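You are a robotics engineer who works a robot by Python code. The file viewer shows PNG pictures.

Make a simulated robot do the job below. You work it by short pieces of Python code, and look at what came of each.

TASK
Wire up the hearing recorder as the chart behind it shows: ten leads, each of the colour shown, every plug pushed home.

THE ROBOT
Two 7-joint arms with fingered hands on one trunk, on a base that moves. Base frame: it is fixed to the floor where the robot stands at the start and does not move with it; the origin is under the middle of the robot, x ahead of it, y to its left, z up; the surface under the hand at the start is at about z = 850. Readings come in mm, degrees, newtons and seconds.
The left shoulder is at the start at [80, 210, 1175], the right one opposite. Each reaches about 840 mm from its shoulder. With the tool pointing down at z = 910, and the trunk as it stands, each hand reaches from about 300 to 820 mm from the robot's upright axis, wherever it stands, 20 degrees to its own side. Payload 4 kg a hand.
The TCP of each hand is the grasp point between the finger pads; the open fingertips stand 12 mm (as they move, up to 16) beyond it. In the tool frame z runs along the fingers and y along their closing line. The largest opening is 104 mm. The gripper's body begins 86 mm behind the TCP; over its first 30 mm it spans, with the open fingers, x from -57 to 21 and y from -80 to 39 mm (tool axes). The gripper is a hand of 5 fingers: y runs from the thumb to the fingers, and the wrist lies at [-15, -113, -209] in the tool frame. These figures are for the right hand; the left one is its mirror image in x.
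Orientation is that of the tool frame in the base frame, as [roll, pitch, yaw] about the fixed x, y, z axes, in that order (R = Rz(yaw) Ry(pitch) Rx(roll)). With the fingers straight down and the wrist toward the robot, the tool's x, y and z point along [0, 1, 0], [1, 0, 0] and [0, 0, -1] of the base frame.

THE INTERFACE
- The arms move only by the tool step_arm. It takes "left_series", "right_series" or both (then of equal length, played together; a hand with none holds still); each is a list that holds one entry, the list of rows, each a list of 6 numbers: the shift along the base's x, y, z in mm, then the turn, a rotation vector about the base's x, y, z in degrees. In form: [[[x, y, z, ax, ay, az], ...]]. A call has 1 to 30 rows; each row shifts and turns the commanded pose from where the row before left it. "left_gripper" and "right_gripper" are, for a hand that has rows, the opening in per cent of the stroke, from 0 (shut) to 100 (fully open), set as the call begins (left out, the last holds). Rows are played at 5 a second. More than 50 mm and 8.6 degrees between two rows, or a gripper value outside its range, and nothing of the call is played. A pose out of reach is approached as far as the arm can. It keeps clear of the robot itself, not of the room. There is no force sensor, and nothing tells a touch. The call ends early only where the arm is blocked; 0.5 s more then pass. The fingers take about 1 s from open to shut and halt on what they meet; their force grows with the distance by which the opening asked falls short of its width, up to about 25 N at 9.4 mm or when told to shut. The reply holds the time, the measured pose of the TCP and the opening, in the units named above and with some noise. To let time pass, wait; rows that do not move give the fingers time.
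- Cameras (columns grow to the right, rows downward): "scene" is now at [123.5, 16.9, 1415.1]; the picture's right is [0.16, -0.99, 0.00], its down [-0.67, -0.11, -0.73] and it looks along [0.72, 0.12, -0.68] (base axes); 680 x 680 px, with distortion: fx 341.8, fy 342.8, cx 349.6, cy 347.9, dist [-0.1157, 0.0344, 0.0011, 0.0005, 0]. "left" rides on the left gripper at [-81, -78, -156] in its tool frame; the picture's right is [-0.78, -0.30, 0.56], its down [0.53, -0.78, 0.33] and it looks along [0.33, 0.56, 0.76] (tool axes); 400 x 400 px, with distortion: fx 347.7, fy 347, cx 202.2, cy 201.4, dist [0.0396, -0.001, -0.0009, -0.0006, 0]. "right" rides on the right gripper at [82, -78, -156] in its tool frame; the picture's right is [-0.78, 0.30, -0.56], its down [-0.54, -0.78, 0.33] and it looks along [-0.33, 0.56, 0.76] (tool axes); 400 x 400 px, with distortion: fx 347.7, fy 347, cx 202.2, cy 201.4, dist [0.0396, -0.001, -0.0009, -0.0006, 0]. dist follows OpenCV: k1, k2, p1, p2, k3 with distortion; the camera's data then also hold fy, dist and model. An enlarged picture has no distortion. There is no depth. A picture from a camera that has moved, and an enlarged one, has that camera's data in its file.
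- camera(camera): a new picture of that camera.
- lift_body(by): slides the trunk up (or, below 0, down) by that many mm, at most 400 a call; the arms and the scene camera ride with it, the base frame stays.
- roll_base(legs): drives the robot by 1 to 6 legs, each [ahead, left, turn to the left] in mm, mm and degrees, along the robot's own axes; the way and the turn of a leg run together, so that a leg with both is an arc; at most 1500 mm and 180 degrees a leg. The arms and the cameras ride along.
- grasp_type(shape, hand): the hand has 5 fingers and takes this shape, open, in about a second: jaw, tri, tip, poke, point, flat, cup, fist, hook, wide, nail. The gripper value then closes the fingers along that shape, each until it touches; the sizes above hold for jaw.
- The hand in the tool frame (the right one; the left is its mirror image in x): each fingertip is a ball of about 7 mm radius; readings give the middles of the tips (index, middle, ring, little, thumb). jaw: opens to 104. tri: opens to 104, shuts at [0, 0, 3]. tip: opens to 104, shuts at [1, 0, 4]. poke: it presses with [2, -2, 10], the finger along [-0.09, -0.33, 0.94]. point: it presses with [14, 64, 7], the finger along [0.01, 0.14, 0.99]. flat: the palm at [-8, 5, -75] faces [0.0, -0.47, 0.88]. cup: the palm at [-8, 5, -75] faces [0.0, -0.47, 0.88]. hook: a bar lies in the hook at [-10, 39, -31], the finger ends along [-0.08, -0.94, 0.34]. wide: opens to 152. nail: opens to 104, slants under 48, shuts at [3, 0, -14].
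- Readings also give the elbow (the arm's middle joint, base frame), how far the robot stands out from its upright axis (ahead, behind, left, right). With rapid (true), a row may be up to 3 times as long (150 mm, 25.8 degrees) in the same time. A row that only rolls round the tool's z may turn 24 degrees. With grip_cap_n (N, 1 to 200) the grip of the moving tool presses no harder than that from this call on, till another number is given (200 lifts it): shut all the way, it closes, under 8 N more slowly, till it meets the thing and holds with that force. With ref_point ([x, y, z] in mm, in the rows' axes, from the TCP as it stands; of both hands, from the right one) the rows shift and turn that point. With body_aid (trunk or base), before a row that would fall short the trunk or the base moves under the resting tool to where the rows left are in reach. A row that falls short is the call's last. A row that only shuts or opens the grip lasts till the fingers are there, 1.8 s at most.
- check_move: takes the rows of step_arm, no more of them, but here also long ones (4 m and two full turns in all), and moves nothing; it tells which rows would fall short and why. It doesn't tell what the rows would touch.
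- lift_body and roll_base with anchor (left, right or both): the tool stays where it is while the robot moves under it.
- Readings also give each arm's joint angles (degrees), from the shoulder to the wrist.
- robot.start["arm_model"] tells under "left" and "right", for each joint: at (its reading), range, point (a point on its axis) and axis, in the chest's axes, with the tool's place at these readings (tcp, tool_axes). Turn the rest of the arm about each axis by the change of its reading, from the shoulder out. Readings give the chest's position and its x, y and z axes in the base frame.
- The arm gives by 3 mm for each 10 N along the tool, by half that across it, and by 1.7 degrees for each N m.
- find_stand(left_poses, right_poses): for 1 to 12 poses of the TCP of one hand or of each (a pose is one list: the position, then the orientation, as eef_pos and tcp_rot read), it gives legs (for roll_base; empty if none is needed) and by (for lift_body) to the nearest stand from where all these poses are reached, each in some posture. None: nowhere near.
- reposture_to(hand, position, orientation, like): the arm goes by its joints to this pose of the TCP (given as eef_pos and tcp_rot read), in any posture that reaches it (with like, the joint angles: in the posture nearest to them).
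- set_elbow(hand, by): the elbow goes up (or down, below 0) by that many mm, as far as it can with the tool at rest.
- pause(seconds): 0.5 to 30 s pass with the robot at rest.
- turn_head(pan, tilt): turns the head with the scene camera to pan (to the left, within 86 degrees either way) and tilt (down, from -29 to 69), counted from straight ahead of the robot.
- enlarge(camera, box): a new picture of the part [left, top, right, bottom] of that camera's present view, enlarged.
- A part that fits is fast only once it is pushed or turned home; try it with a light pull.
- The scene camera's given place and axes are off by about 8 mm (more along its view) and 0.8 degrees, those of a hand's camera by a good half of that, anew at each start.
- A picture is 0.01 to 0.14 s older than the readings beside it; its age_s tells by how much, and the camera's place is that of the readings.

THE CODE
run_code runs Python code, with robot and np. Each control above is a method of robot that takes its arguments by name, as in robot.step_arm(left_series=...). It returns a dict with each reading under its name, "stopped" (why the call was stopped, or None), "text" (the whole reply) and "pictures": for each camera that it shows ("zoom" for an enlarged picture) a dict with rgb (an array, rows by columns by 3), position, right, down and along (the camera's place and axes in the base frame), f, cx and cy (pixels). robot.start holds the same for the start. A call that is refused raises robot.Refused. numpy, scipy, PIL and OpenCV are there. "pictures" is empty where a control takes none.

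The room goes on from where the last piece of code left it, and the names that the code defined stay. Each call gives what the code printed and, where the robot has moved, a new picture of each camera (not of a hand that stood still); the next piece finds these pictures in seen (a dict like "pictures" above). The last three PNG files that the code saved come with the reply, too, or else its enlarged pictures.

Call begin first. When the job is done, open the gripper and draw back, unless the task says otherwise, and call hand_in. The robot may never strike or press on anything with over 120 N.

Request:
begin()

```text
The code runs in /workdir/runs/start0.
t: 0.0
left_eef_pos: [504.5, 340.1, 1163.0]
left_tcp_rot: [-179.9, 0.0, 89.9]
left_gripper_width: 103.7
left_shape: jaw
left_fingertips: [[-6.1, 58.3, 2.7], [10.9, 58.8, 4.3], [28.1, 61.0, 0.2], [43.5, 56.8, -18.6], [-0.2, -59.7, 2.2]]
left_joint angles: [48.3, 80.8, -28.5, 90.9, 55.1, -115.4, 14.4]
left_elbow: [266.6, 435.3, 1110.6]
right_eef_pos: [476.4, -129.8, 1132.4]
right_tcp_rot: [-179.9, 0.0, 90.0]
right_gripper_width: 103.8
right_shape: jaw
right_fingertips: [[6.2, 58.3, 3.9], [-11.5, 58.5, 3.8], [-28.5, 58.9, 0.2], [-43.6, 57.1, -19.2], [-0.3, -59.2, 1.2]]
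right_joint angles: [-46.9, 79.3, 37.5, 105.3, -59.6, -115.4, -32.5]
right_elbow: [271.9, 10.5, 1103.3]
trunk travel left (down, up): [-550.0, 290.0]
robot x, y, heading: [5.1, 1.6, -0.3]
stands out: [579.0, 270.0, 508.0, 300.0]
chest position: [3.1, 1.7, 1174.7]
chest axes: [[1.0, 0.0, -0.0027], [0.0, 1.0, -0.0014], [0.0027, 0.0014, 1.0]]
head pan, tilt: [9.5, 42.5]
at 0 s; pictures: scene, right, left
```

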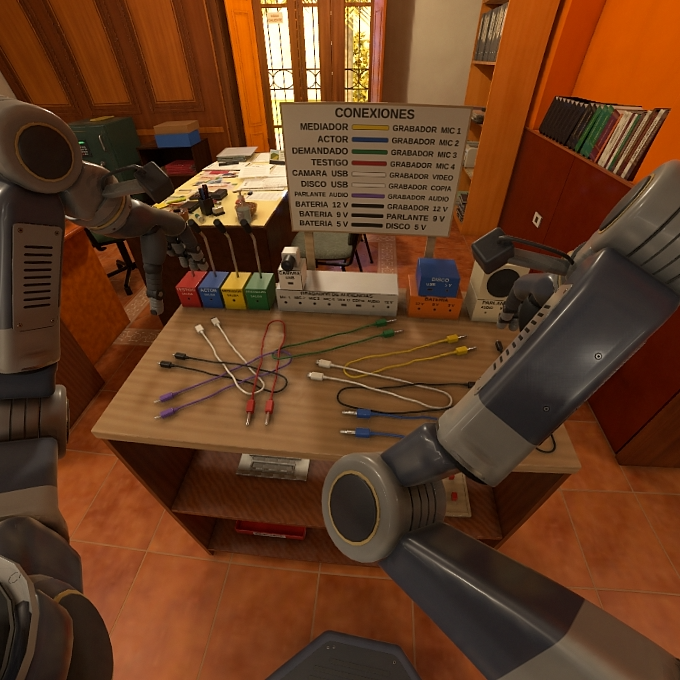

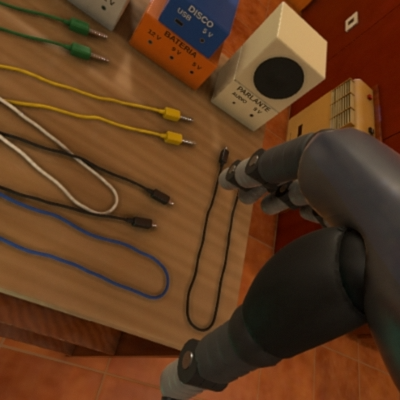

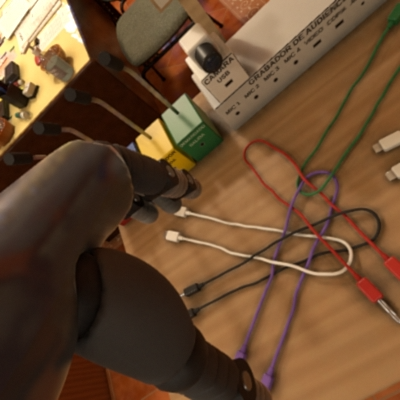

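```python
import time, cv2
from PIL import Image
print(robot.start.keys())
print(robot.start['arm_model'])
def save(p,name):
    Image.fromarray(p['rgb'] if isinstance(p,dict) else p).save(name)
r=robot.enlarge(camera='scene',box=[270,80,490,250]); save(r['pictures']['zoom'],'a.png')
print({k:v for k,v in r['pictures']['zoom'].items() if k!='rgb'}, r['pictures']['zoom']['rgb'].shape)
r=robot.enlarge(camera='scene',box=[165,220,305,330]); save(r['pictures']['zoom'],'b.png')
r=robot.enlarge(camera='scene',box=[270,220,410,330]); save(r['pictures']['zoom'],'c.png')
print({k:v for k,v in robot.start['pictures']['scene'].items() if k!='rgb'})
```

```text
dict_keys(['stopped', 'text', 't', 'left_eef_pos', 'left_tcp_rot', 'left_gripper_width', 'left_shape', 'left_fingertips', 'left_joint angles', 'left_elbow', 'right_eef_pos', 'right_tcp_rot', 'right_gripper_width', 'right_shape', 'right_fingertips', 'right_joint angles', 'right_elbow', 'trunk travel left (down, up)', 'robot x, y, heading', 'stands out', 'chest position', 'chest axes', 'head pan, tilt', 'pictures', 'arm_model'])
{'left': {'at': [48.3, 80.81, -28.48, 90.92, 55.09, -115.44, 14.37], 'range': [[-107.0, 107.0], [-66.0, 124.0], [-147.0, 147.0], [2.0, 147.0], [-164.0, 164.0], [-115.0, 115.0], [-172.0, 172.0]], 'point': [[76.7, 208.3, 70.6], [76.9, 208.4, 0.6], [136.0, 274.8, -13.5], [265.1, 433.9, -63.8], [293.7, 397.5, 22.6], [382.7, 351.5, 200.3], [425.1, 351.6, 144.6]], 'axis': [[-0.0027, -0.0014, 1.0], [0.7466, -0.6652, 0.0011], [-0.6571, -0.7373, 0.1569], [0.6069, -0.6409, -0.47], [-0.4365, 0.2255, -0.871], [-0.1975, -0.9685, -0.1518], [-0.6052, -0.0014, 0.796]], 'slides': [False, False, False, False, False, False, False], 'tcp': [497.1, 336.9, -8.5], 'tool_axes': [[0.0, 1.0, 0.0017], [1.0, 0.0, 0.0043], [0.0043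, 0.0017, -1.0]]}, 'right': {'at': [-46.91, 79.25, 37.46, 105.31, -59.63, -115.42, -32.52], 'range': [[-107.0, 107.0], [-66.0, 124.0], [-147.0, 147.0], [2.0, 147.0], [-164.0, 164.0], [-115.0, 115.0], [-172.0, 172.0]], 'point': [[76.7, -211.7, 70.0], [76.9, -211.6, 0.0], [137.3, -147.0, -16.5], [267.5, 9.9, -70.7], [284.9, -49.1, 5.7], [355.6, -148.4, 169.2], [398.0, -148.3, 113.5]], 'axis': [[0.0027, 0.0014, -1.0], [0.7303, -0.6831, 0.001], [0.6717, 0.7177, -0.1837], [0.5038, -0.6243, -0.597], [0.3466, -0.487, 0.8017], [-0.4279, -0.8426, -0.3269], [0.6051, 0.0015, -0.7961]], 'slides': [False, False, False, False, False, False, False], 'tcp': [470.0, -133.0, -39.5], 'tool_axes': [[0.0, 1.0, 0.0019], [1.0, 0.0, 0.0042], [0.0042, 0.0019, -1.0]]}}
{'position': array([ 123.5,   16.9, 1415.1]), 'right': array([ 1.647e-01, -9.863e-01,  9.000e-04]), 'down': array([-0.6687, -0.1123, -0.735 ]), 'along': array([ 0.725 ,  0.1205, -0.6781]), 'f': 976.5, 'cx': 245.0, 'cy': 895.5, 'age_s': 0.019} (680, 680, 3)
{'position': array([ 123.5,   16.9, 1415.1]), 'right': array([ 1.647e-01, -9.863e-01,  9.000e-04]), 'down': array([-0.6687, -0.1123, -0.735 ]), 'along': array([ 0.725 ,  0.1205, -0.6781]), 'f': 341.8, 'cx': 349.6, 'cy': 347.9, 'fy': 342.8, 'dist': array([-0.1157,  0.0344,  0.0011,  0.0005,  0.    ]), 'model': 'radial', 'age_s': 0.019}
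at 0 s; pictures: a.png, b.png, c.png
```

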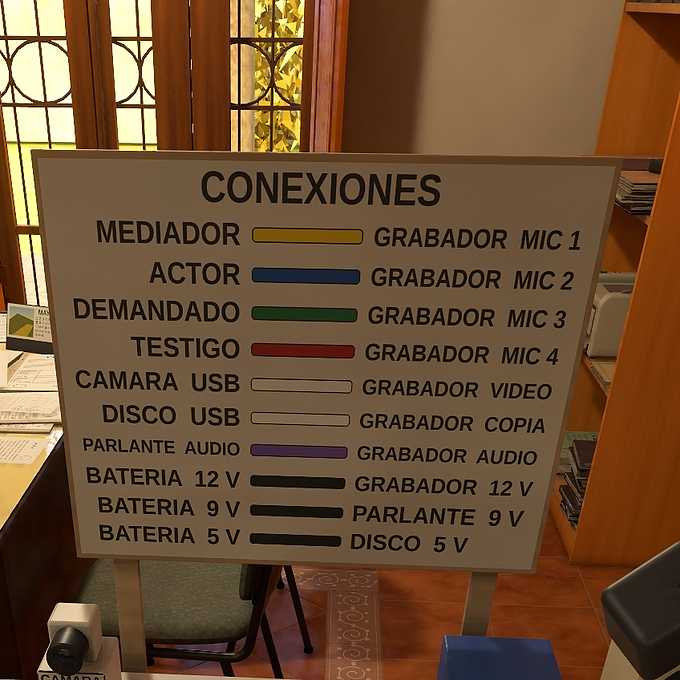

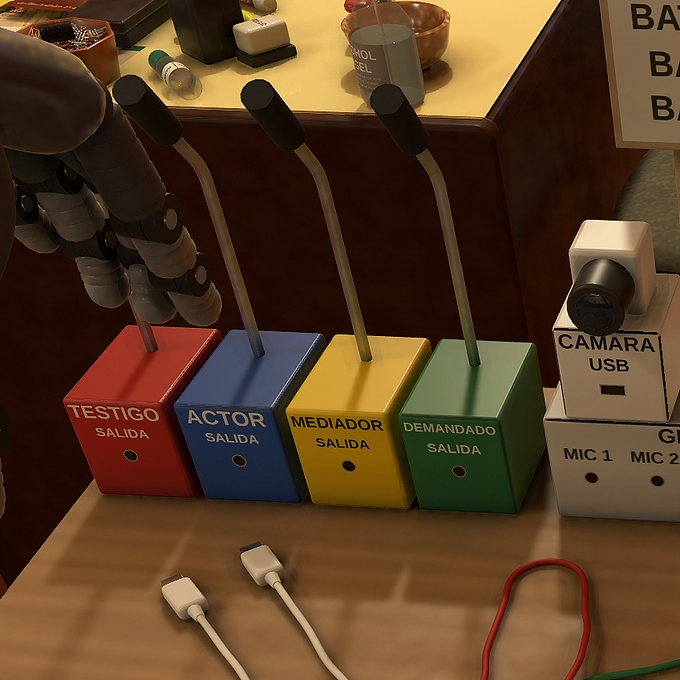

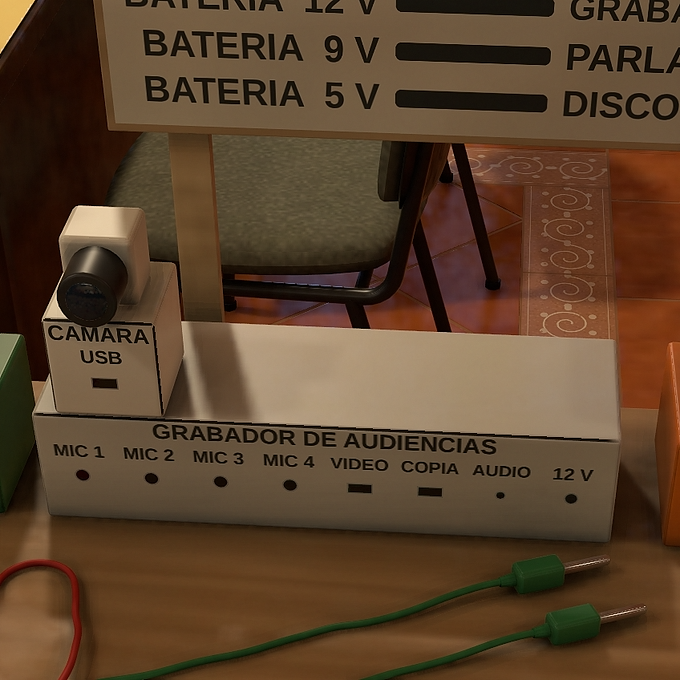

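```python
r=robot.enlarge(camera='scene',box=[400,230,530,340]); save(r['pictures']['zoom'],'a.png')
r=robot.enlarge(camera='scene',box=[140,295,330,455]); save(r['pictures']['zoom'],'b.png')
r=robot.enlarge(camera='scene',box=[300,295,510,455]); save(r['pictures']['zoom'],'c.png')
```

```text
at 0 s; pictures: a.png, b.png, c.png
```

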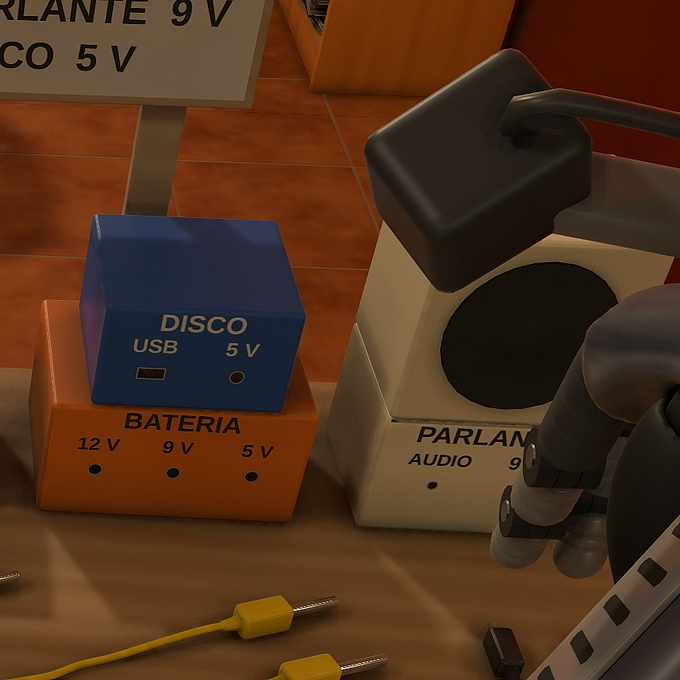

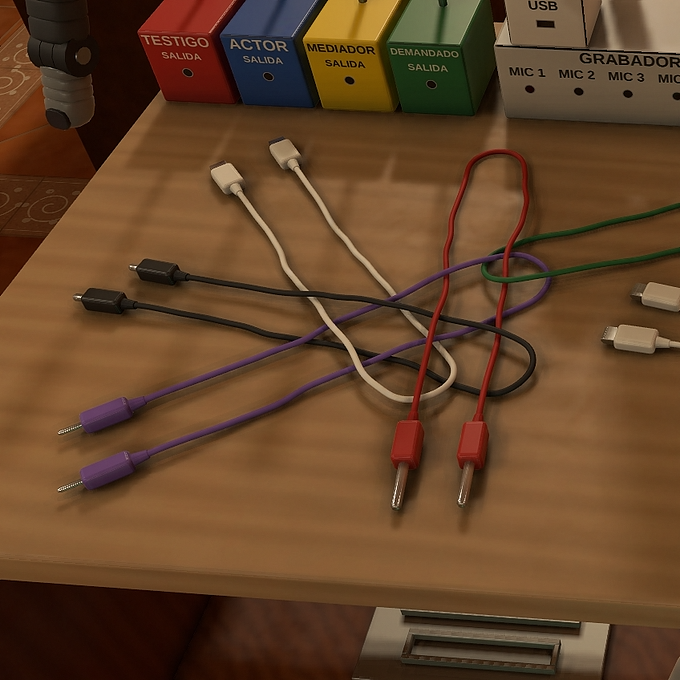

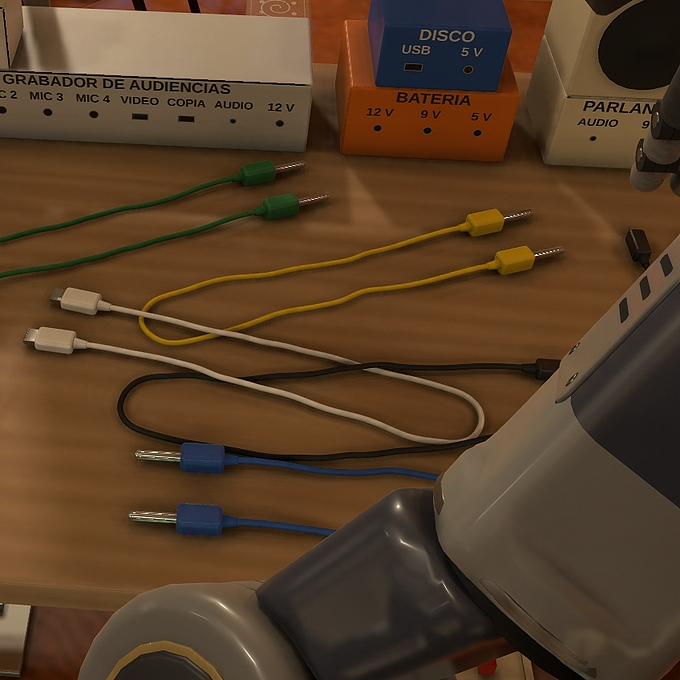

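```python
lib = r'''
import numpy as np, cv2, time, pickle, os
from PIL import Image, ImageDraw
from scipy.spatial.transform import Rotation as Rot
np.set_printoptions(precision=2, suppress=True, linewidth=160)
def save(p,name):
    Image.fromarray(p['rgb'] if isinstance(p,dict) else p).save(name)
def camR(p):
    R=np.array([p['right'],p['down'],p['along']],float).T
    u,s,vt=np.linalg.svd(R); return u@vt
def camK(p):
    return np.array([[p['f'],0,p['cx']],[0,p.get('fy',p['f']),p['cy']],[0,0,1.]])
def ray(p,uv):
    d=np.array(p.get('dist',np.zeros(5)),float)
    n=cv2.undistortPointsIter(np.array([[uv]],float),camK(p),d,None,None,(3,50,1e-9))[0,0]
    v=camR(p)@np.array([n[0],n[1],1.]); return np.array(p['position'],float), v/np.linalg.norm(v)
def onz(p,uv,z):
    o,v=ray(p,uv); return o+v*(z-o[2])/v[2]
def onplane(p,uv,p0,n):
    o,v=ray(p,uv); return o+v*np.dot(np.array(p0)-o,n)/np.dot(v,n)
def proj(p,X):
    X=np.atleast_2d(np.array(X,float)); c=(X-np.array(p['position']))@camR(p)
    uv,_=cv2.projectPoints(c,np.zeros(3),np.zeros(3),camK(p),np.array(p.get('dist',np.zeros(5)),float))
    uv=uv[:,0]; return uv[0] if len(uv)==1 else uv
def tri(obs):
    A=np.zeros((3,3));b=np.zeros(3);rs=[]
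    for p,uv in obs:
        o,v=ray(p,uv);M=np.eye(3)-np.outer(v,v);A+=M;b+=M@o;rs.append((o,M))
    X=np.linalg.solve(A,b); return X,[round(float(np.linalg.norm(M@(X-o))),2) for o,M in rs]
def rpy2R(a): return Rot.from_euler('xyz',a,degrees=True).as_matrix()
def R2rpy(R): return Rot.from_matrix(R).as_euler('xyz',degrees=True)
def rv(v): return Rot.from_rotvec(np.array(v,float),degrees=True).as_matrix()
def Rx(a): return rv([a,0,0])
def Ry(a): return rv([0,a,0])
def Rz(a): return rv([0,0,a])
def unit(v): v=np.array(v,float); return v/np.linalg.norm(v)
'''
open('lib.py','w').write(lib); exec(lib)
S0=robot.start['pictures']['scene']
for n,uv in dict(tabFL=(92,431),tabFR=(581,464),micL=(180,306),micR=(272,309),recL=(279,310),recR=(396,316),batL=(408,316),batR=(458,318),spkL=(470,320),red1=(251,405),red2=(269,405),blue1=(364,413),blue2=(363,432),pur1=(168,396),usb1=(216,321)).items():
    print(n,onz(S0,uv,850))
r=robot.check_move(right_series=[[[0,-150,0,0,0,0]]]); print(r['text'])
```

```text
tabFL [396.15 594.03 850.  ]
tabFR [ 485.66 -360.7   850.  ]
micL [823.27 633.97 850.  ]
micR [850.01 358.42 850.  ]
recL [848.59 337.29 850.  ]
recR [874.62  13.8  850.  ]
batL [880.26 -18.6  850.  ]
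batR [ 895.38 -154.83  850.  ]
spkL [ 892.23 -187.18  850.  ]
red1 [520.9  291.46 850.  ]
red2 [527.64 254.02 850.  ]
blue1 [541.06  56.53 850.  ]
blue2 [495.92  52.31 850.  ]
pur1 [510.41 482.55 850.  ]
usb1 [773.88 493.47 850.  ]
every row is in reach
right fingertips at the last pose, as now bent (base frame): [[533.0, -275.0, 1131.0], [534.0, -292.0, 1130.0], [534.0, -309.0, 1134.0], [532.0, -324.0, 1153.0], [416.0, -281.0, 1132.0]]
at 0 s; pictures: scene
```

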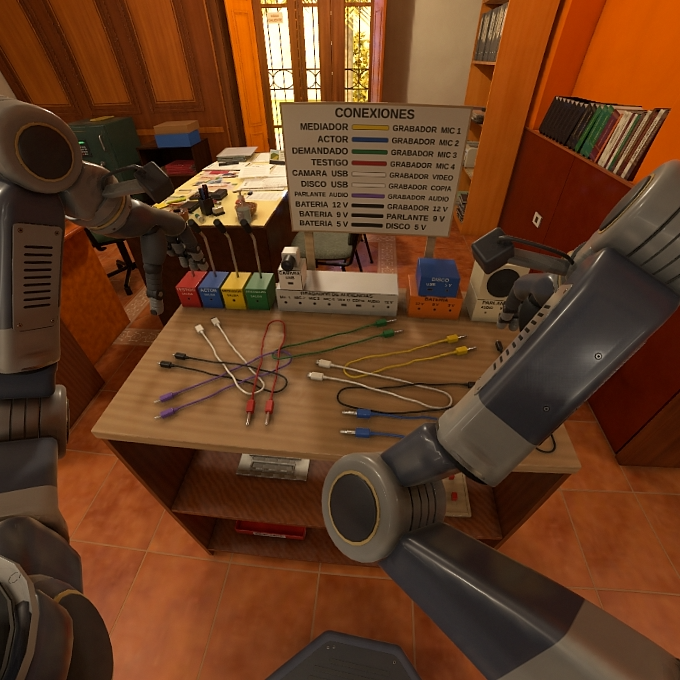

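```python
lib2 = r'''
ST={}
def upd(r):
    for k,v in r.items():
        if k not in('pictures','text'): ST[k]=v
    if r.get('stopped'): print('STOPPED:',r['stopped'])
    return r
def pose(h): return np.array(ST[h+'_eef_pos'],float), rpy2R(ST[h+'_tcp_rot'])
def rows_between(p0,R0,p1,R1,v=30,w=7,nmin=1):
    d=np.array(p1,float)-p0; a=Rot.from_matrix(R1@R0.T).as_rotvec(degrees=True)
    n=max(nmin,int(np.ceil(np.linalg.norm(d)/v)),int(np.ceil(np.linalg.norm(a)/w)))
    return [list(map(float,np.r_[d/n,a/n]))]*n
def play(h,rows,grip=None,**kw):
    r=None
    for i in range(0,len(rows),30):
        a={h+'_series':[rows[i:i+30]]}
        if grip is not None: a[h+'_gripper']=float(grip)
        r=upd(robot.step_arm(**a,**kw))
        if r.get('stopped'): break
    return r
def move(h,p=None,R=None,grip=None,v=30,w=7,**kw):
    p0,R0=pose(h)
    if p is None: p=p0
    if R is None: R=R0
    return play(h,rows_between(p0,R0,p,R,v,w),grip,**kw)
def shift(h,d,a=(0,0,0),v=30,w=7,grip=None,**kw):
    return play(h,rows_between(np.zeros(3),np.eye(3),d,rv(a),v,w),grip,**kw)
def grip(h,g,**kw): return play(h,[[0]*6],g,**kw)
def show(h):
    print(h,np.array(ST[h+'_eef_pos']),np.array(ST[h+'_tcp_rot']),'w',ST[h+'_gripper_width'],'q',np.array(ST[h+'_joint angles']),'elb',ST[h+'_elbow'])
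def cam(c):
    r=robot.camera(camera=c); upd(r); return r['pictures'][c]
def zoom(c,box):
    r=robot.enlarge(camera=c,box=[int(round(b)) for b in box]); upd(r); return r['pictures']['zoom']
AM=robot.start['arm_model']
def fk(h,q,allp=False):
    m=AM[h]; R=np.eye(3); t=np.zeros(3); pts=[];axs=[]
    for i in range(7):
        p=np.array(m['point'][i]); a=unit(m['axis'][i])
        pts.append(R@p+t); axs.append(R@a)
        Ri=rv(a*(q[i]-m['at'][i])); t=t+R@(p-Ri@p); R=R@Ri
    P=R@np.array(m['tcp'])+t; Rt=R@np.array(m['tool_axes']).T
    if allp: return P,Rt,np.array(pts),np.array(axs)
    return P,Rt
def chest(): return np.array(ST['chest position'],float), np.array(ST['chest axes'],float).T
'''
open('lib2.py','w').write(lib2); exec(lib2)
upd(robot.start)
c,Rc=chest()
for h in('left','right'):
    P,Rt=fk(h,ST[h+'_joint angles']); print(c+Rc@P, pose(h)[0])
for sh in ['tri','nail','tip']:
    r=upd(robot.grasp_type(shape=sh,hand='right')); print(sh,'open',r['right_gripper_width'],r['right_fingertips'])
    for g in (35,15,0):
        r=grip('right',g); print(sh,g,r['right_gripper_width'],r['right_fingertips'])
print(r['text'])
```

```text
[ 500.34  338.52 1164.29] [ 504.5  340.1 1163. ]
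[ 473.15 -131.35 1134.3 ] [ 476.4 -129.8 1132.4]
tri open 102.0 [[8.7, 57.7, 3.0], [-8.3, 58.9, 3.9], [-24.7, -7.2, -52.0], [-36.6, -9.5, -55.5], [-0.3, -59.2, 1.2]]
tri 35 37.5 [[8.8, 25.0, 4.3], [-8.7, 26.1, 4.4], [-23.9, -7.6, -55.0], [-36.0, -7.6, -61.8], [-0.1, -26.7, 2.6]]
tri 15 15.9 [[7.6, 14.0, 4.4], [-8.7, 14.7, 4.0], [-23.9, -7.6, -55.0], [-36.0, -7.6, -61.8], [0.3, -14.0, 1.9]]
tri 0 0.2 [[9.4, 4.5, 4.5], [-10.1, 3.9, 3.1], [-25.3, -7.3, -55.9], [-36.1, -7.6, -63.1], [-0.1, -3.9, 1.9]]
nail open 94.2 [[1.0, 55.9, 3.0], [-8.8, -5.2, -45.5], [-25.3, -7.3, -55.9], [-36.1, -7.6, -63.1], [-0.6, -49.7, 3.7]]
nail 35 36.5 [[1.3, 25.7, -14.3], [-8.6, -5.4, -46.7], [-25.2, -7.1, -55.1], [-37.3, -7.5, -62.9], [2.4, -25.9, -15.0]]
nail 15 15.0 [[3.3, 14.1, -14.0], [-8.6, -5.4, -46.7], [-25.2, -7.1, -55.1], [-37.3, -7.5, -62.9], [2.4, -15.2, -16.4]]
nail 0 0.0 [[4.1, 5.4, -13.3], [-8.6, -5.4, -46.7], [-25.2, -7.1, -55.1], [-37.3, -7.5, -62.9], [2.9, -7.0, -14.5]]
tip open 91.7 [[0.4, 55.4, 3.0], [-8.9, -4.0, -48.4], [-25.0, -7.3, -56.0], [-36.4, -8.0, -61.9], [0.9, -54.9, 3.0]]
tip 35 31.5 [[0.1, 19.4, 2.9], [-8.9, -4.0, -48.4], [-25.0, -7.3, -56.0], [-36.8, -7.8, -62.0], [-0.1, -23.2, 3.7]]
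tip 15 14.1 [[1.4, 7.3, 2.1], [-8.9, -4.1, -49.4], [-25.2, -7.0, -58.4], [-35.7, -7.9, -63.9], [-0.1, -9.6, 1.5]]
tip 0 0.0 [[1.9, 3.9, 3.7], [-9.1, -4.0, -49.0], [-25.1, -6.7, -57.5], [-35.7, -7.9, -63.9], [-0.9, -5.4, 1.5]]
t: 17.1
left_eef_pos: [504.3, 340.0, 1163.0]
left_tcp_rot: [-179.9, 0.0, 89.9]
left_gripper_width: 103.7
left_shape: jaw
left_fingertips: [[-6.1, 58.3, 2.7], [10.9, 58.8, 4.3], [28.1, 61.0, 0.2], [43.5, 56.8, -18.6], [-0.2, -59.7, 2.2]]
left_joint angles: [48.3, 80.8, -28.4, 90.9, 55.1, -115.5, 14.4]
left_elbow: [266.6, 435.3, 1110.6]
right_eef_pos: [476.4, -131.0, 1132.3]
right_tcp_rot: [-179.9, 0.1, 90.0]
right_gripper_width: 0.0
right_shape: tip
right_fingertips: [[1.9, 3.9, 3.7], [-9.1, -4.0, -49.0], [-25.1, -6.7, -57.5], [-35.7, -7.9, -63.9], [-0.9, -5.4, 1.5]]
right_joint angles: [-46.8, 79.3, 37.4, 105.5, -59.7, -115.7, -32.9]
right_elbow: [271.8, 12.6, 1103.7]
right joints allow a turn about the tool's z of: [100.0, -40.0]
trunk travel left (down, up): [-550.0, 290.0]
robot x, y, heading: [5.1, 1.6, -0.3]
stands out: [579.0, 270.0, 508.0, 300.0]
chest position: [3.1, 1.7, 1174.7]
chest axes: [[1.0, 0.0, -0.0027], [0.0, 1.0, -0.0014], [0.0027, 0.0014, 1.0]]
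head pan, tilt: [9.5, 42.5]
at 17 s; pictures: scene, right
```

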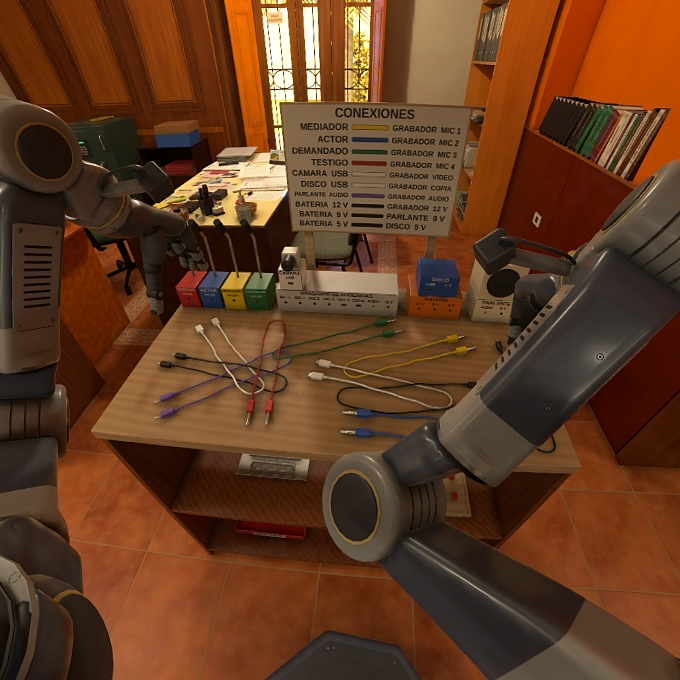

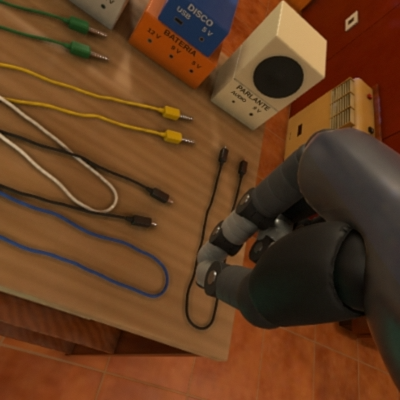

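```python
def mosaic(ims,cols,size=None,name='m.png'):
    ims=[(i['rgb'] if isinstance(i,dict) else i) for i in ims]
    if size: ims=[cv2.resize(i,(size,size),interpolation=cv2.INTER_AREA if i.shape[0]>size else cv2.INTER_CUBIC) for i in ims]
    while len(ims)%cols: ims.append(np.zeros_like(ims[0]))
    M=np.vstack([np.hstack(ims[i:i+cols]) for i in range(0,len(ims),cols)]); save(M,name); return M
def bright(p,g=0.6):
    im=p['rgb'] if isinstance(p,dict) else p
    return (255*(im/255.)**g).astype(np.uint8)
def zc(c,u,v,s=67): return zoom(c,[u-s/2,v-s/2,u+s/2,v+s/2])
z=[zc('right',176,126),zc('right',152,210),zc('right',232,163),zc('right',180,40,80),zc('right',243,105),zc('left',178,222)]
print(z[0]['rgb'].shape,z[0]['f'])
mosaic([bright(i) for i in z],3,name='a.png')
z=[zc('scene',208,325,40),zc('scene',320,370,40),zc('scene',172,360,40),zc('scene',166,405,40),zc('scene',350,303,40),zc('scene',288,280,40)]
mosaic([bright(i) for i in z],3,400,name='b.png')
```

```text
(400, 400, 3) 2047.3
at 17 s; pictures: a.png, b.png
```

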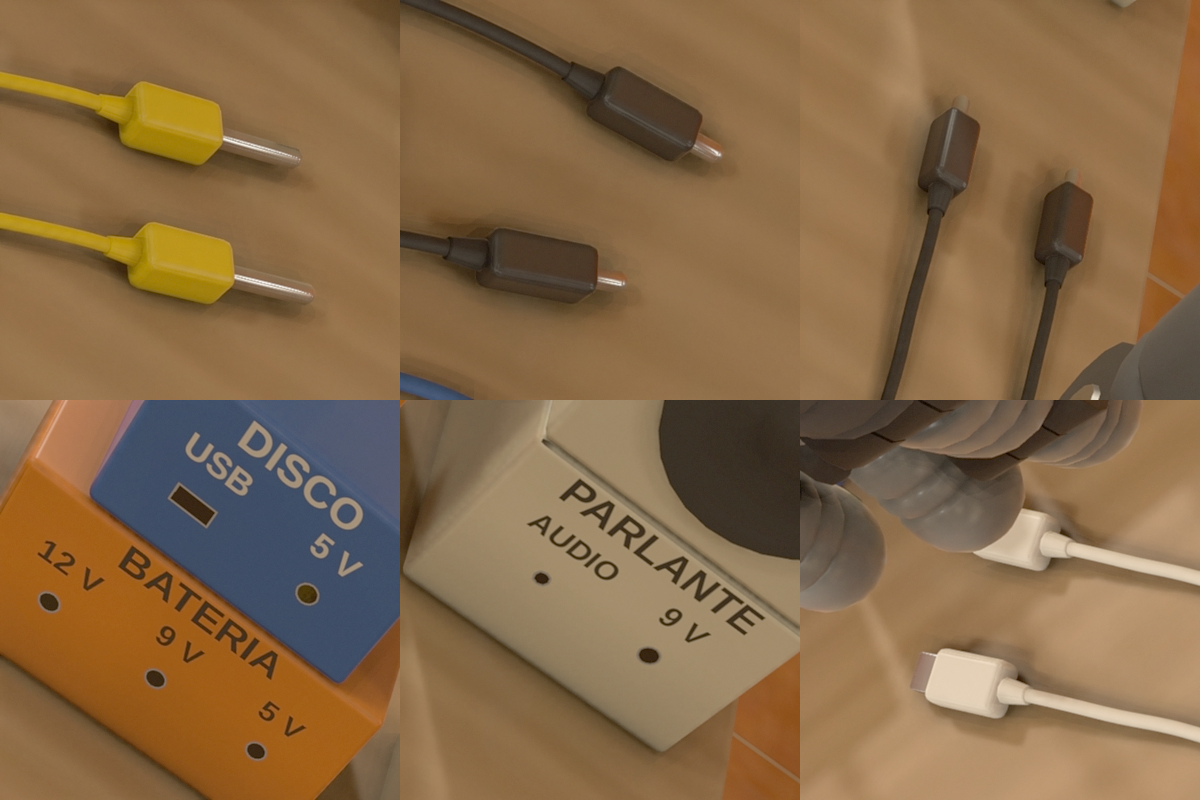

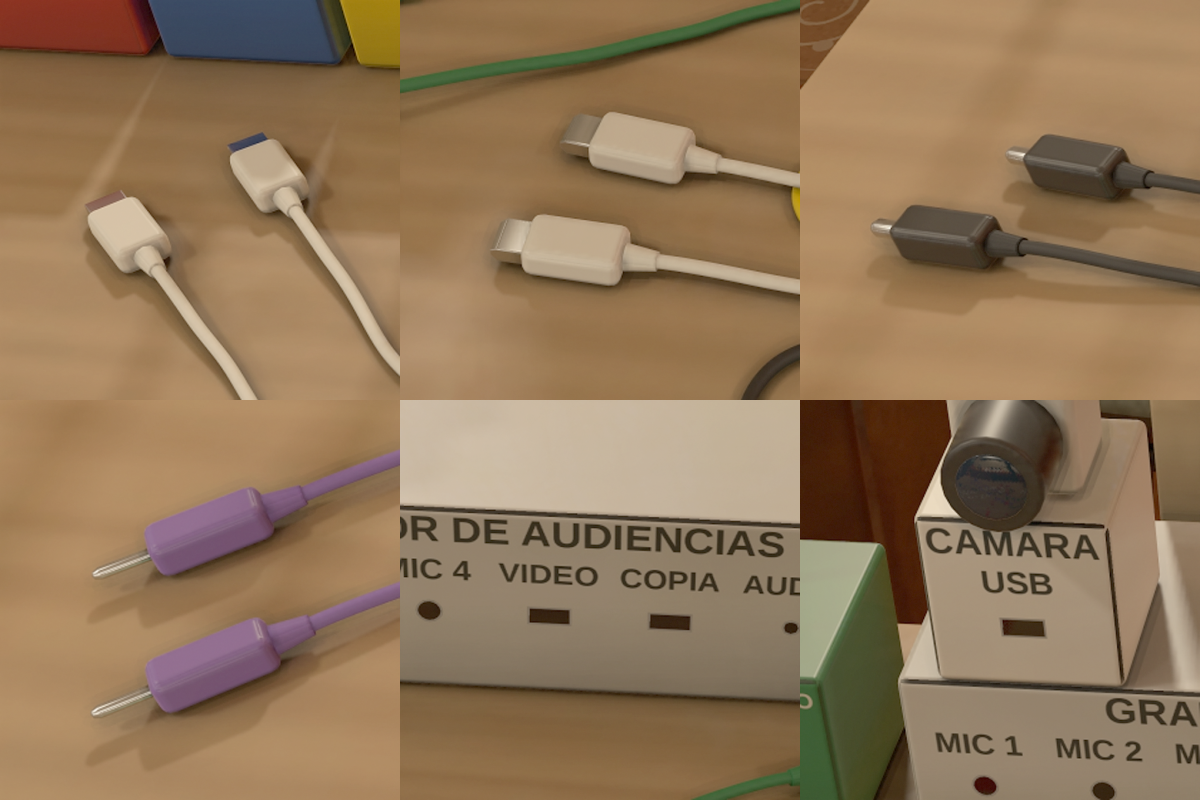

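```python
lib3 = r'''
from scipy.optimize import least_squares
def mosaic(ims,cols,size=None,name='m.png'):
    ims=[(i['rgb'] if isinstance(i,dict) else i) for i in ims]
    if size: ims=[cv2.resize(i,(size,size),interpolation=cv2.INTER_AREA if i.shape[0]>size else cv2.INTER_CUBIC) for i in ims]
    while len(ims)%cols: ims.append(np.zeros_like(ims[0]))
    M=np.vstack([np.hstack(ims[i:i+cols]) for i in range(0,len(ims),cols)]); save(M,name); return M
def bright(p,g=0.6):
    im=p['rgb'] if isinstance(p,dict) else p
    return (255*(im/255.)**g).astype(np.uint8)
def zc(c,u,v,s=67): return zoom(c,[u-s/2,v-s/2,u+s/2,v+s/2])
def toolR(h,yaw,tilt,roll=0):
    """plug axis (index side) points along yaw; tilt leans the hand back from the plug tip; roll about plug axis"""
    if h=='right': B=np.array([[1,0,0],[0,-1,0],[0,0,-1.]]).T
    else: B=np.array([[-1,0,0],[0,1,0],[0,0,-1.]]).T
    return Rz(yaw)@Rx(roll)@Ry(-tilt)@B
def _rod(a,t):
    K=np.array([[0,-a[2],a[1]],[a[2],0,-a[0]],[-a[1],a[0],0]]); return np.eye(3)+np.sin(t)*K+(1-np.cos(t))*K@K
_AM={h:(np.array(AM[h]['point']),np.array([unit(a) for a in AM[h]['axis']]),np.array(AM[h]['at']),np.array(AM[h]['tcp']),np.array(AM[h]['tool_axes']).T,np.array(AM[h]['range'])) for h in('left','right')}
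def fk2(h,q):
    Pp,A,at,tcp,TA,rg=_AM[h]; R=np.eye(3);t=np.zeros(3);pts=np.zeros((7,3));axs=np.zeros((7,3))
    for i in range(7):
        pts[i]=R@Pp[i]+t; axs[i]=R@A[i]; Ri=_rod(A[i],np.radians(q[i]-at[i])); t=t+R@(Pp[i]-Ri@Pp[i]); R=R@Ri
    return R@tcp+t,R@TA,pts,axs
def ik(h,P,R,q0,it=80,center=0.3):
    rg=_AM[h][5]; q=np.array(q0,float); mid=rg.mean(1); half=(rg[:,1]-rg[:,0])/2
    for k in range(it):
        p,Rt,pts,axs=fk2(h,q)
        e=np.r_[(P-p)/300,Rot.from_matrix(R@Rt.T).as_rotvec()]
        J=np.vstack([np.cross(axs,p-pts).T/300,axs.T])
        Ji=J.T@np.linalg.inv(J@J.T+1e-3*np.eye(6))
        n=np.linalg.norm(e); 
        if n>0.5: e=e*0.5/n
        g=-((q-mid)/half)**5*center*(1 if k<it-10 else 0)
        dq=Ji@e+(np.eye(7)-Ji@J)@g
        q=np.clip(q+np.degrees(dq),rg[:,0],rg[:,1])
    p,Rt,pts,axs=fk2(h,q)
    err=np.linalg.norm(P-p)+300*Rot.from_matrix(R@Rt.T).magnitude()
    return q,err,np.min(np.minimum(q-rg[:,0],rg[:,1]-q)),pts
'''
open('lib3.py','w').write(lib3); exec(lib3)
print(toolR('right',90,0).T, toolR('right',0,30).T)
seeds=[[-47,79,37,105,-60,-110,-32],[0,60,0,60,0,-60,0],[-20,60,-60,70,60,-80,60],[-20,40,60,70,-60,-80,60],[-20,60,-30,70,-120,80,-100]]
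for tilt in (0,30):
  for dz in (-290,-450):
    for D in (500,620,740):
      out=[]
      for y in (-400,-200,0,150):
        best=None
        for s in seeds[:4]:
            q,err,mg,pts=ik('right',np.array([D,y,dz]),toolR('right',0,tilt),s,it=50)
            if err<3 and (best is None or mg>best[0]): best=(mg,q,pts[3])
        out.append('   --' if best is None else '%3d %s'%(best[0],np.round(best[1]).astype(int)))
      print(tilt,dz,D,' | '.join(out))
```

```text
[[ 0.  1.  0.]
 [ 1. -0.  0.]
 [ 0.  0. -1.]] [[ 0.87  0.    0.5 ]
 [ 0.   -1.    0.  ]
 [ 0.5   0.   -0.87]]
0 -290 500  41 [-30  62  75  83 -86 -73  45] |  31 [ -57   67   79   80 -100  -83   71] |  17 [ -63   75   78   50 -107  -98  103] |    --
0 -290 620  36 [-11  69  60  45 -88 -78  66] |  26 [-32  72  65  41 -96 -89  85] |    -- |    --
0 -290 740    -- |    -- |    -- |    --
0 -450 500  49 [-27  42  72  67 -73 -65  65] |  37 [-53  47  76  63 -83 -78  89] |  24 [-52  59  66  27 -88 -91 121] |    --
0 -450 620  16 [  5  57  19  19 -55 -71  91] |   8 [-15  61  20  11 -55 -82 110] |    -- |    --
0 -450 740    -- |    -- |    -- |    --
30 -290 500  42 [-43  45  82 105 -51 -60  49] |  34 [-73  38  70 101 -72 -79  89] |  27 [-80  54  63  72 -92 -88 117] |  17 [-68  70  53  25 -94 -98 146]
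30 -290 620  61 [-27  56  70  76 -67 -54  63] |  47 [-50  55  65  73 -82 -67  93] |  31 [-54  64  53  41 -92 -83 125] |    --
30 -290 740  31 [ 20  65 -43  34  -3 -69 111] |  26 [ -4  67 -39  29 -10 -81 125] |    -- |    --
30 -450 500  62 [-41  13  67  84 -41 -52  86] |  39 [-67  15  57  81 -57 -74 119] |  32 [-73  42  59  51 -83 -79 140] |    --
30 -450 620  53 [ -6  32  30  55 -51 -50  96] |  49 [-41  40  54  52 -77 -59 118] |    -- |    --
30 -450 740    -- |    -- |    -- |    --
at 17 s; pictures: none, as the robot has not moved
```

```python
r=upd(robot.turn_head(pan=5,tilt=69)); S1=r['pictures'].get('scene') or cam('scene')
print({k:v for k,v in S1.items() if k!='rgb'})
save(bright(S1,0.7),'a.png')
```

```text
{'position': array([  93.2,    7.2, 1380.1]), 'right': array([ 0.09, -1.  ,  0.  ]), 'down': array([-0.93, -0.08, -0.36]), 'along': array([ 0.36,  0.03, -0.93]), 'f': 341.8, 'cx': 349.6, 'cy': 347.9, 'fy': 342.8, 'dist': array([-0.12,  0.03,  0.  ,  0.  ,  0.  ]), 'model': 'radial', 'age_s': 0.034}
at 18 s; pictures: scene, a.png
```

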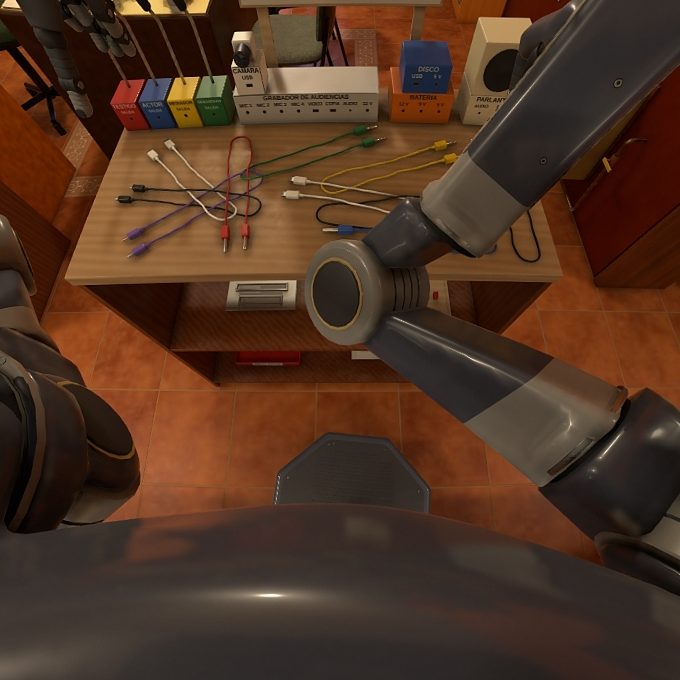

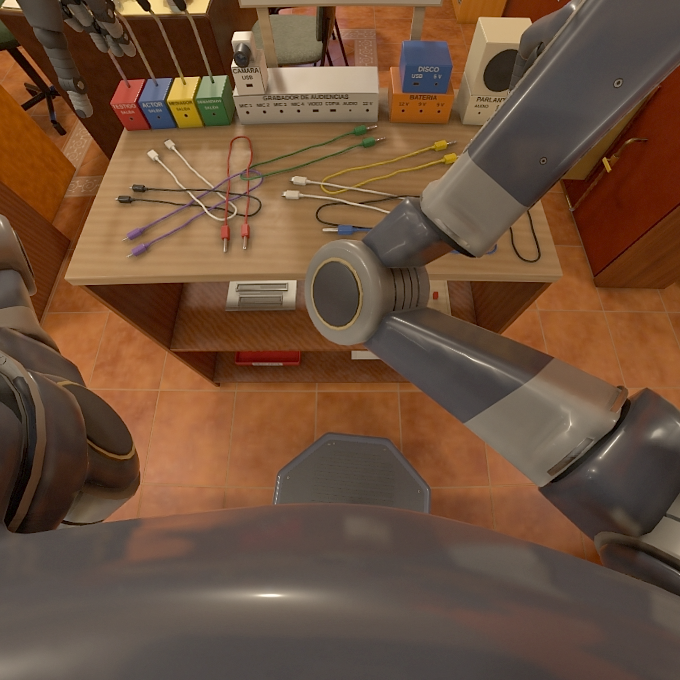

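```python
for z in (0,150,250,350): print(z,[onz(S1,uv,z) for uv in [(330,433),(388,437),(276,473),(431,487)]])
print('foot',onz(S1,(218,387),0),onz(S1,(400,382),0),onz(S1,(400,382),60))
print('table',onz(S1,(66,277),850),onz(S1,(561,277),850))
print('right cab',onz(S1,(595,288),0),onz(S1,(562,182),0),onz(S1,(679,288),0))
print('left',onz(S1,(70,240),0),onz(S1,(46,318),0))
r=upd(robot.turn_head(pan=60,tilt=55)); SL=r['pictures']['scene']
r=upd(robot.turn_head(pan=-60,tilt=55)); SR=r['pictures']['scene']
mosaic([bright(SL,.7),bright(SR,.7)],2,name='a.png')
r=upd(robot.turn_head(pan=5,tilt=45))
```

```text
0 [array([258.  ,  98.42,   0.  ]), array([ 262.35, -132.24,    0.  ]), array([ 85.97, 290.34,   0.  ]), array([  86.65, -307.1 ,    0.  ])]
150 [array([240.09,  88.51, 150.  ]), array([ 243.97, -117.09,  150.  ]), array([ 86.75, 259.56, 150.  ]), array([  87.37, -272.94,  150.  ])]
250 [array([228.15,  81.9 , 250.  ]), array([ 231.71, -106.98,  250.  ]), array([ 87.28, 239.05, 250.  ]), array([  87.84, -250.17,  250.  ])]
350 [array([216.2 ,  75.29, 350.  ]), array([219.45, -96.88, 350.  ]), array([ 87.8 , 218.53, 350.  ]), array([  88.31, -227.39,  350.  ])]
foot [400.59 590.31   0.  ] [ 491.77 -170.84    0.  ] [ 474.45 -163.1    60.  ]
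table [397.41 593.69 850.  ] [ 477.23 -363.78  850.  ]
right cab [ 1049.64 -1130.46     0.  ] [ 1759.9  -1083.34     0.  ] [ 1103.66 -1600.76     0.  ]
left [1114.81 1614.2     0.  ] [ 651.44 1542.62    0.  ]
Traceback (most recent call last):
  File "code8", line 6, in <module>
    r=upd(robot.turn_head(pan=60,tilt=55)); SL=r['pictures']['scene']
                                               ~~~~~~~~~~~~~^^^^^^^^^
KeyError: 'scene'
at 20 s; pictures: scene
```

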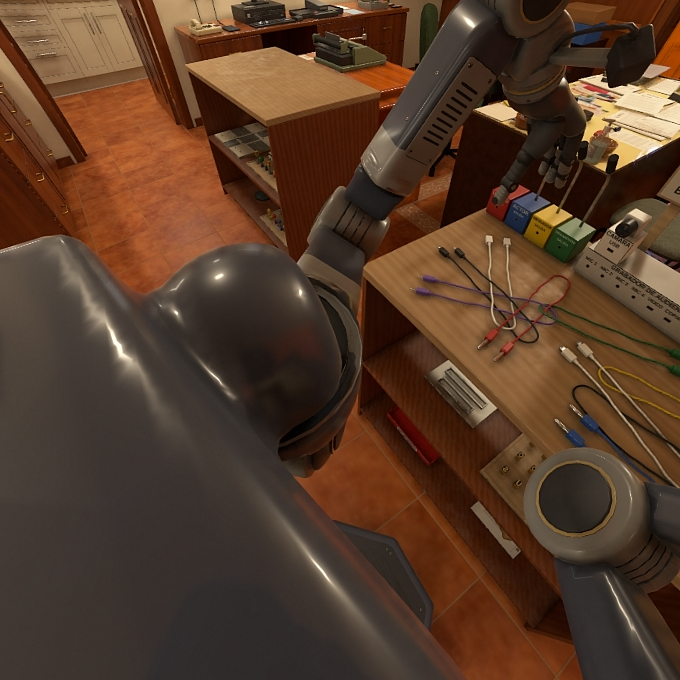

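```python
lib4 = r'''
TH=5.0
U=np.array([np.cos(np.radians(TH)),np.sin(np.radians(TH)),0]); V=np.array([-U[1],U[0],0]); Z=np.array([0,0,1.])
O=np.array([437.,115.,850.])
RT=np.array([U,V,Z]).T
def W(u,v=None,z=None):
    if v is None: u,v,z=u
    return O+u*U+v*V+z*Z
def T(P): return (np.array(P)-O)@RT
def base(): 
    x,y,a=ST['robot x, y, heading']; t=T([x,y,850]); return np.array([t[0],t[1],a-TH])
def goto(u,v,a=0,anchor=None):
    x,y,hd=ST['robot x, y, heading']; P=W(u,v,0); d=P[:2]-[x,y]
    kw={} if anchor is None else dict(anchor=anchor)
    da=a+TH-hd; legs=[]
    if abs(da)>1.0: legs.append([0,0,float(da)]); hd+=da
    c,s=np.cos(np.radians(hd)),np.sin(np.radians(hd))
    legs.append([float(c*d[0]+s*d[1]),float(-s*d[0]+c*d[1]),0])
    r=upd(robot.roll_base(legs=legs,**kw)); print('base',base()); return r
'''
open('lib4.py','w').write(lib4); exec(lib4)
upd(robot.turn_head(pan=0,tilt=50))
print(base())
r=goto(-295,0); print(r['text'])
```

```text
[-440.14  -75.33   -5.3 ]
base [-305.18    3.21    0.5 ]
t: 24.3
left_eef_pos: [604.6, 476.2, 1163.3]
left_tcp_rot: [-179.8, 0.1, 95.5]
left_gripper_width: 103.7
left_shape: jaw
left_fingertips: [[-6.1, 58.3, 2.7], [10.9, 58.8, 4.3], [28.1, 61.0, 0.2], [43.5, 56.8, -18.6], [-0.2, -59.7, 2.2]]
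left_joint angles: [48.3, 80.8, -28.4, 90.9, 55.2, -115.5, 14.4]
left_elbow: [361.2, 550.1, 1107.2]
right_eef_pos: [620.7, 2.9, 1134.1]
right_tcp_rot: [-179.8, 0.1, 95.6]
right_gripper_width: 0.0
right_shape: tip
right_fingertips: [[1.4, 2.5, 3.6], [-9.1, -1.4, -58.8], [-24.7, -4.9, -64.3], [-36.9, -4.6, -71.6], [-3.5, -2.5, 1.2]]
right_joint angles: [-46.8, 79.3, 37.3, 105.5, -59.8, -115.7, -32.8]
right_elbow: [406.2, 123.7, 1103.7]
trunk travel left (down, up): [-550.0, 290.0]
robot x, y, heading: [132.7, 91.6, 5.5]
stands out: [579.0, 270.0, 508.0, 300.0]
chest position: [139.3, 89.4, 1173.9]
chest axes: [[0.9954, 0.0955, -0.0027], [-0.0955, 0.9954, -0.0014], [0.0026, 0.0017, 1.0]]
head pan, tilt: [0.0, 49.9]
at 24 s; pictures: scene, right, left
```

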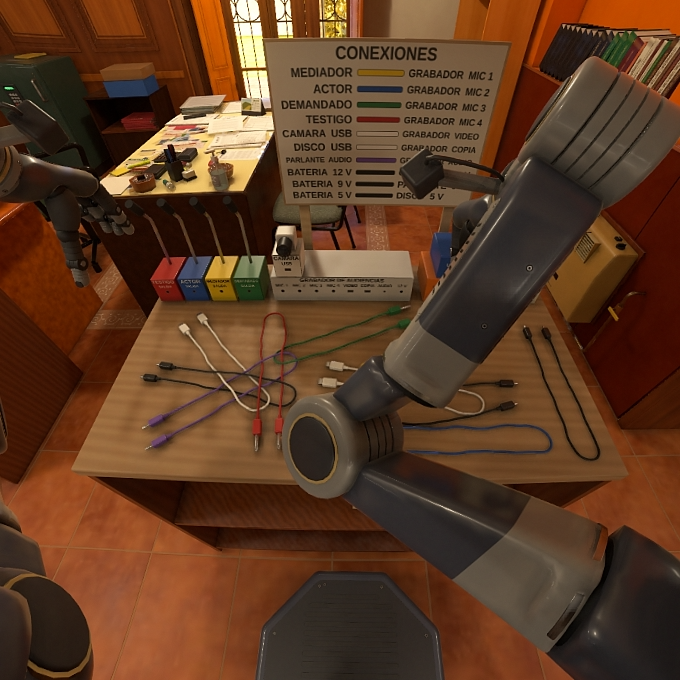

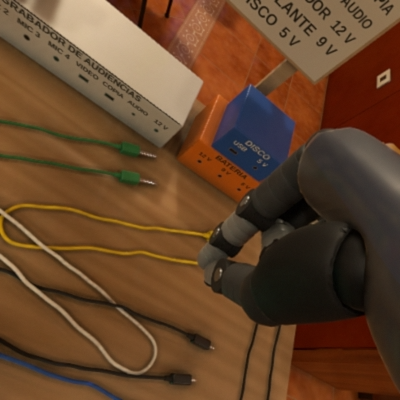

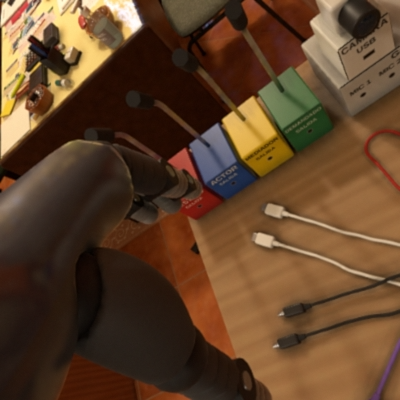

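```python
upd(robot.grasp_type(shape='tip',hand='left')); grip('left',10); grip('right',10)
p,R=pose('right')
r=move('right',W(120,-480,280),Rz(-15)@R); show('right')
S2=cam('scene')
t=time.time()
z1=zoom('scene',[80,190,370,480]); z2=zoom('scene',[320,180,620,480]); print(time.time()-t)
save(bright(z1,.75),'a.png'); save(bright(z2,.75),'b.png')
```

```text
right [ 596.5 -351.7 1129.6] [-179.7   -0.1   80.4] w 9.2 q [ -1.5 109.3  72.2  94.6 -74.3 -98.7 -76. ] elb [519.3, -58.4, 1271.0]
4.334527492523193
at 33 s; pictures: scene, right, left, a.png, b.png
```

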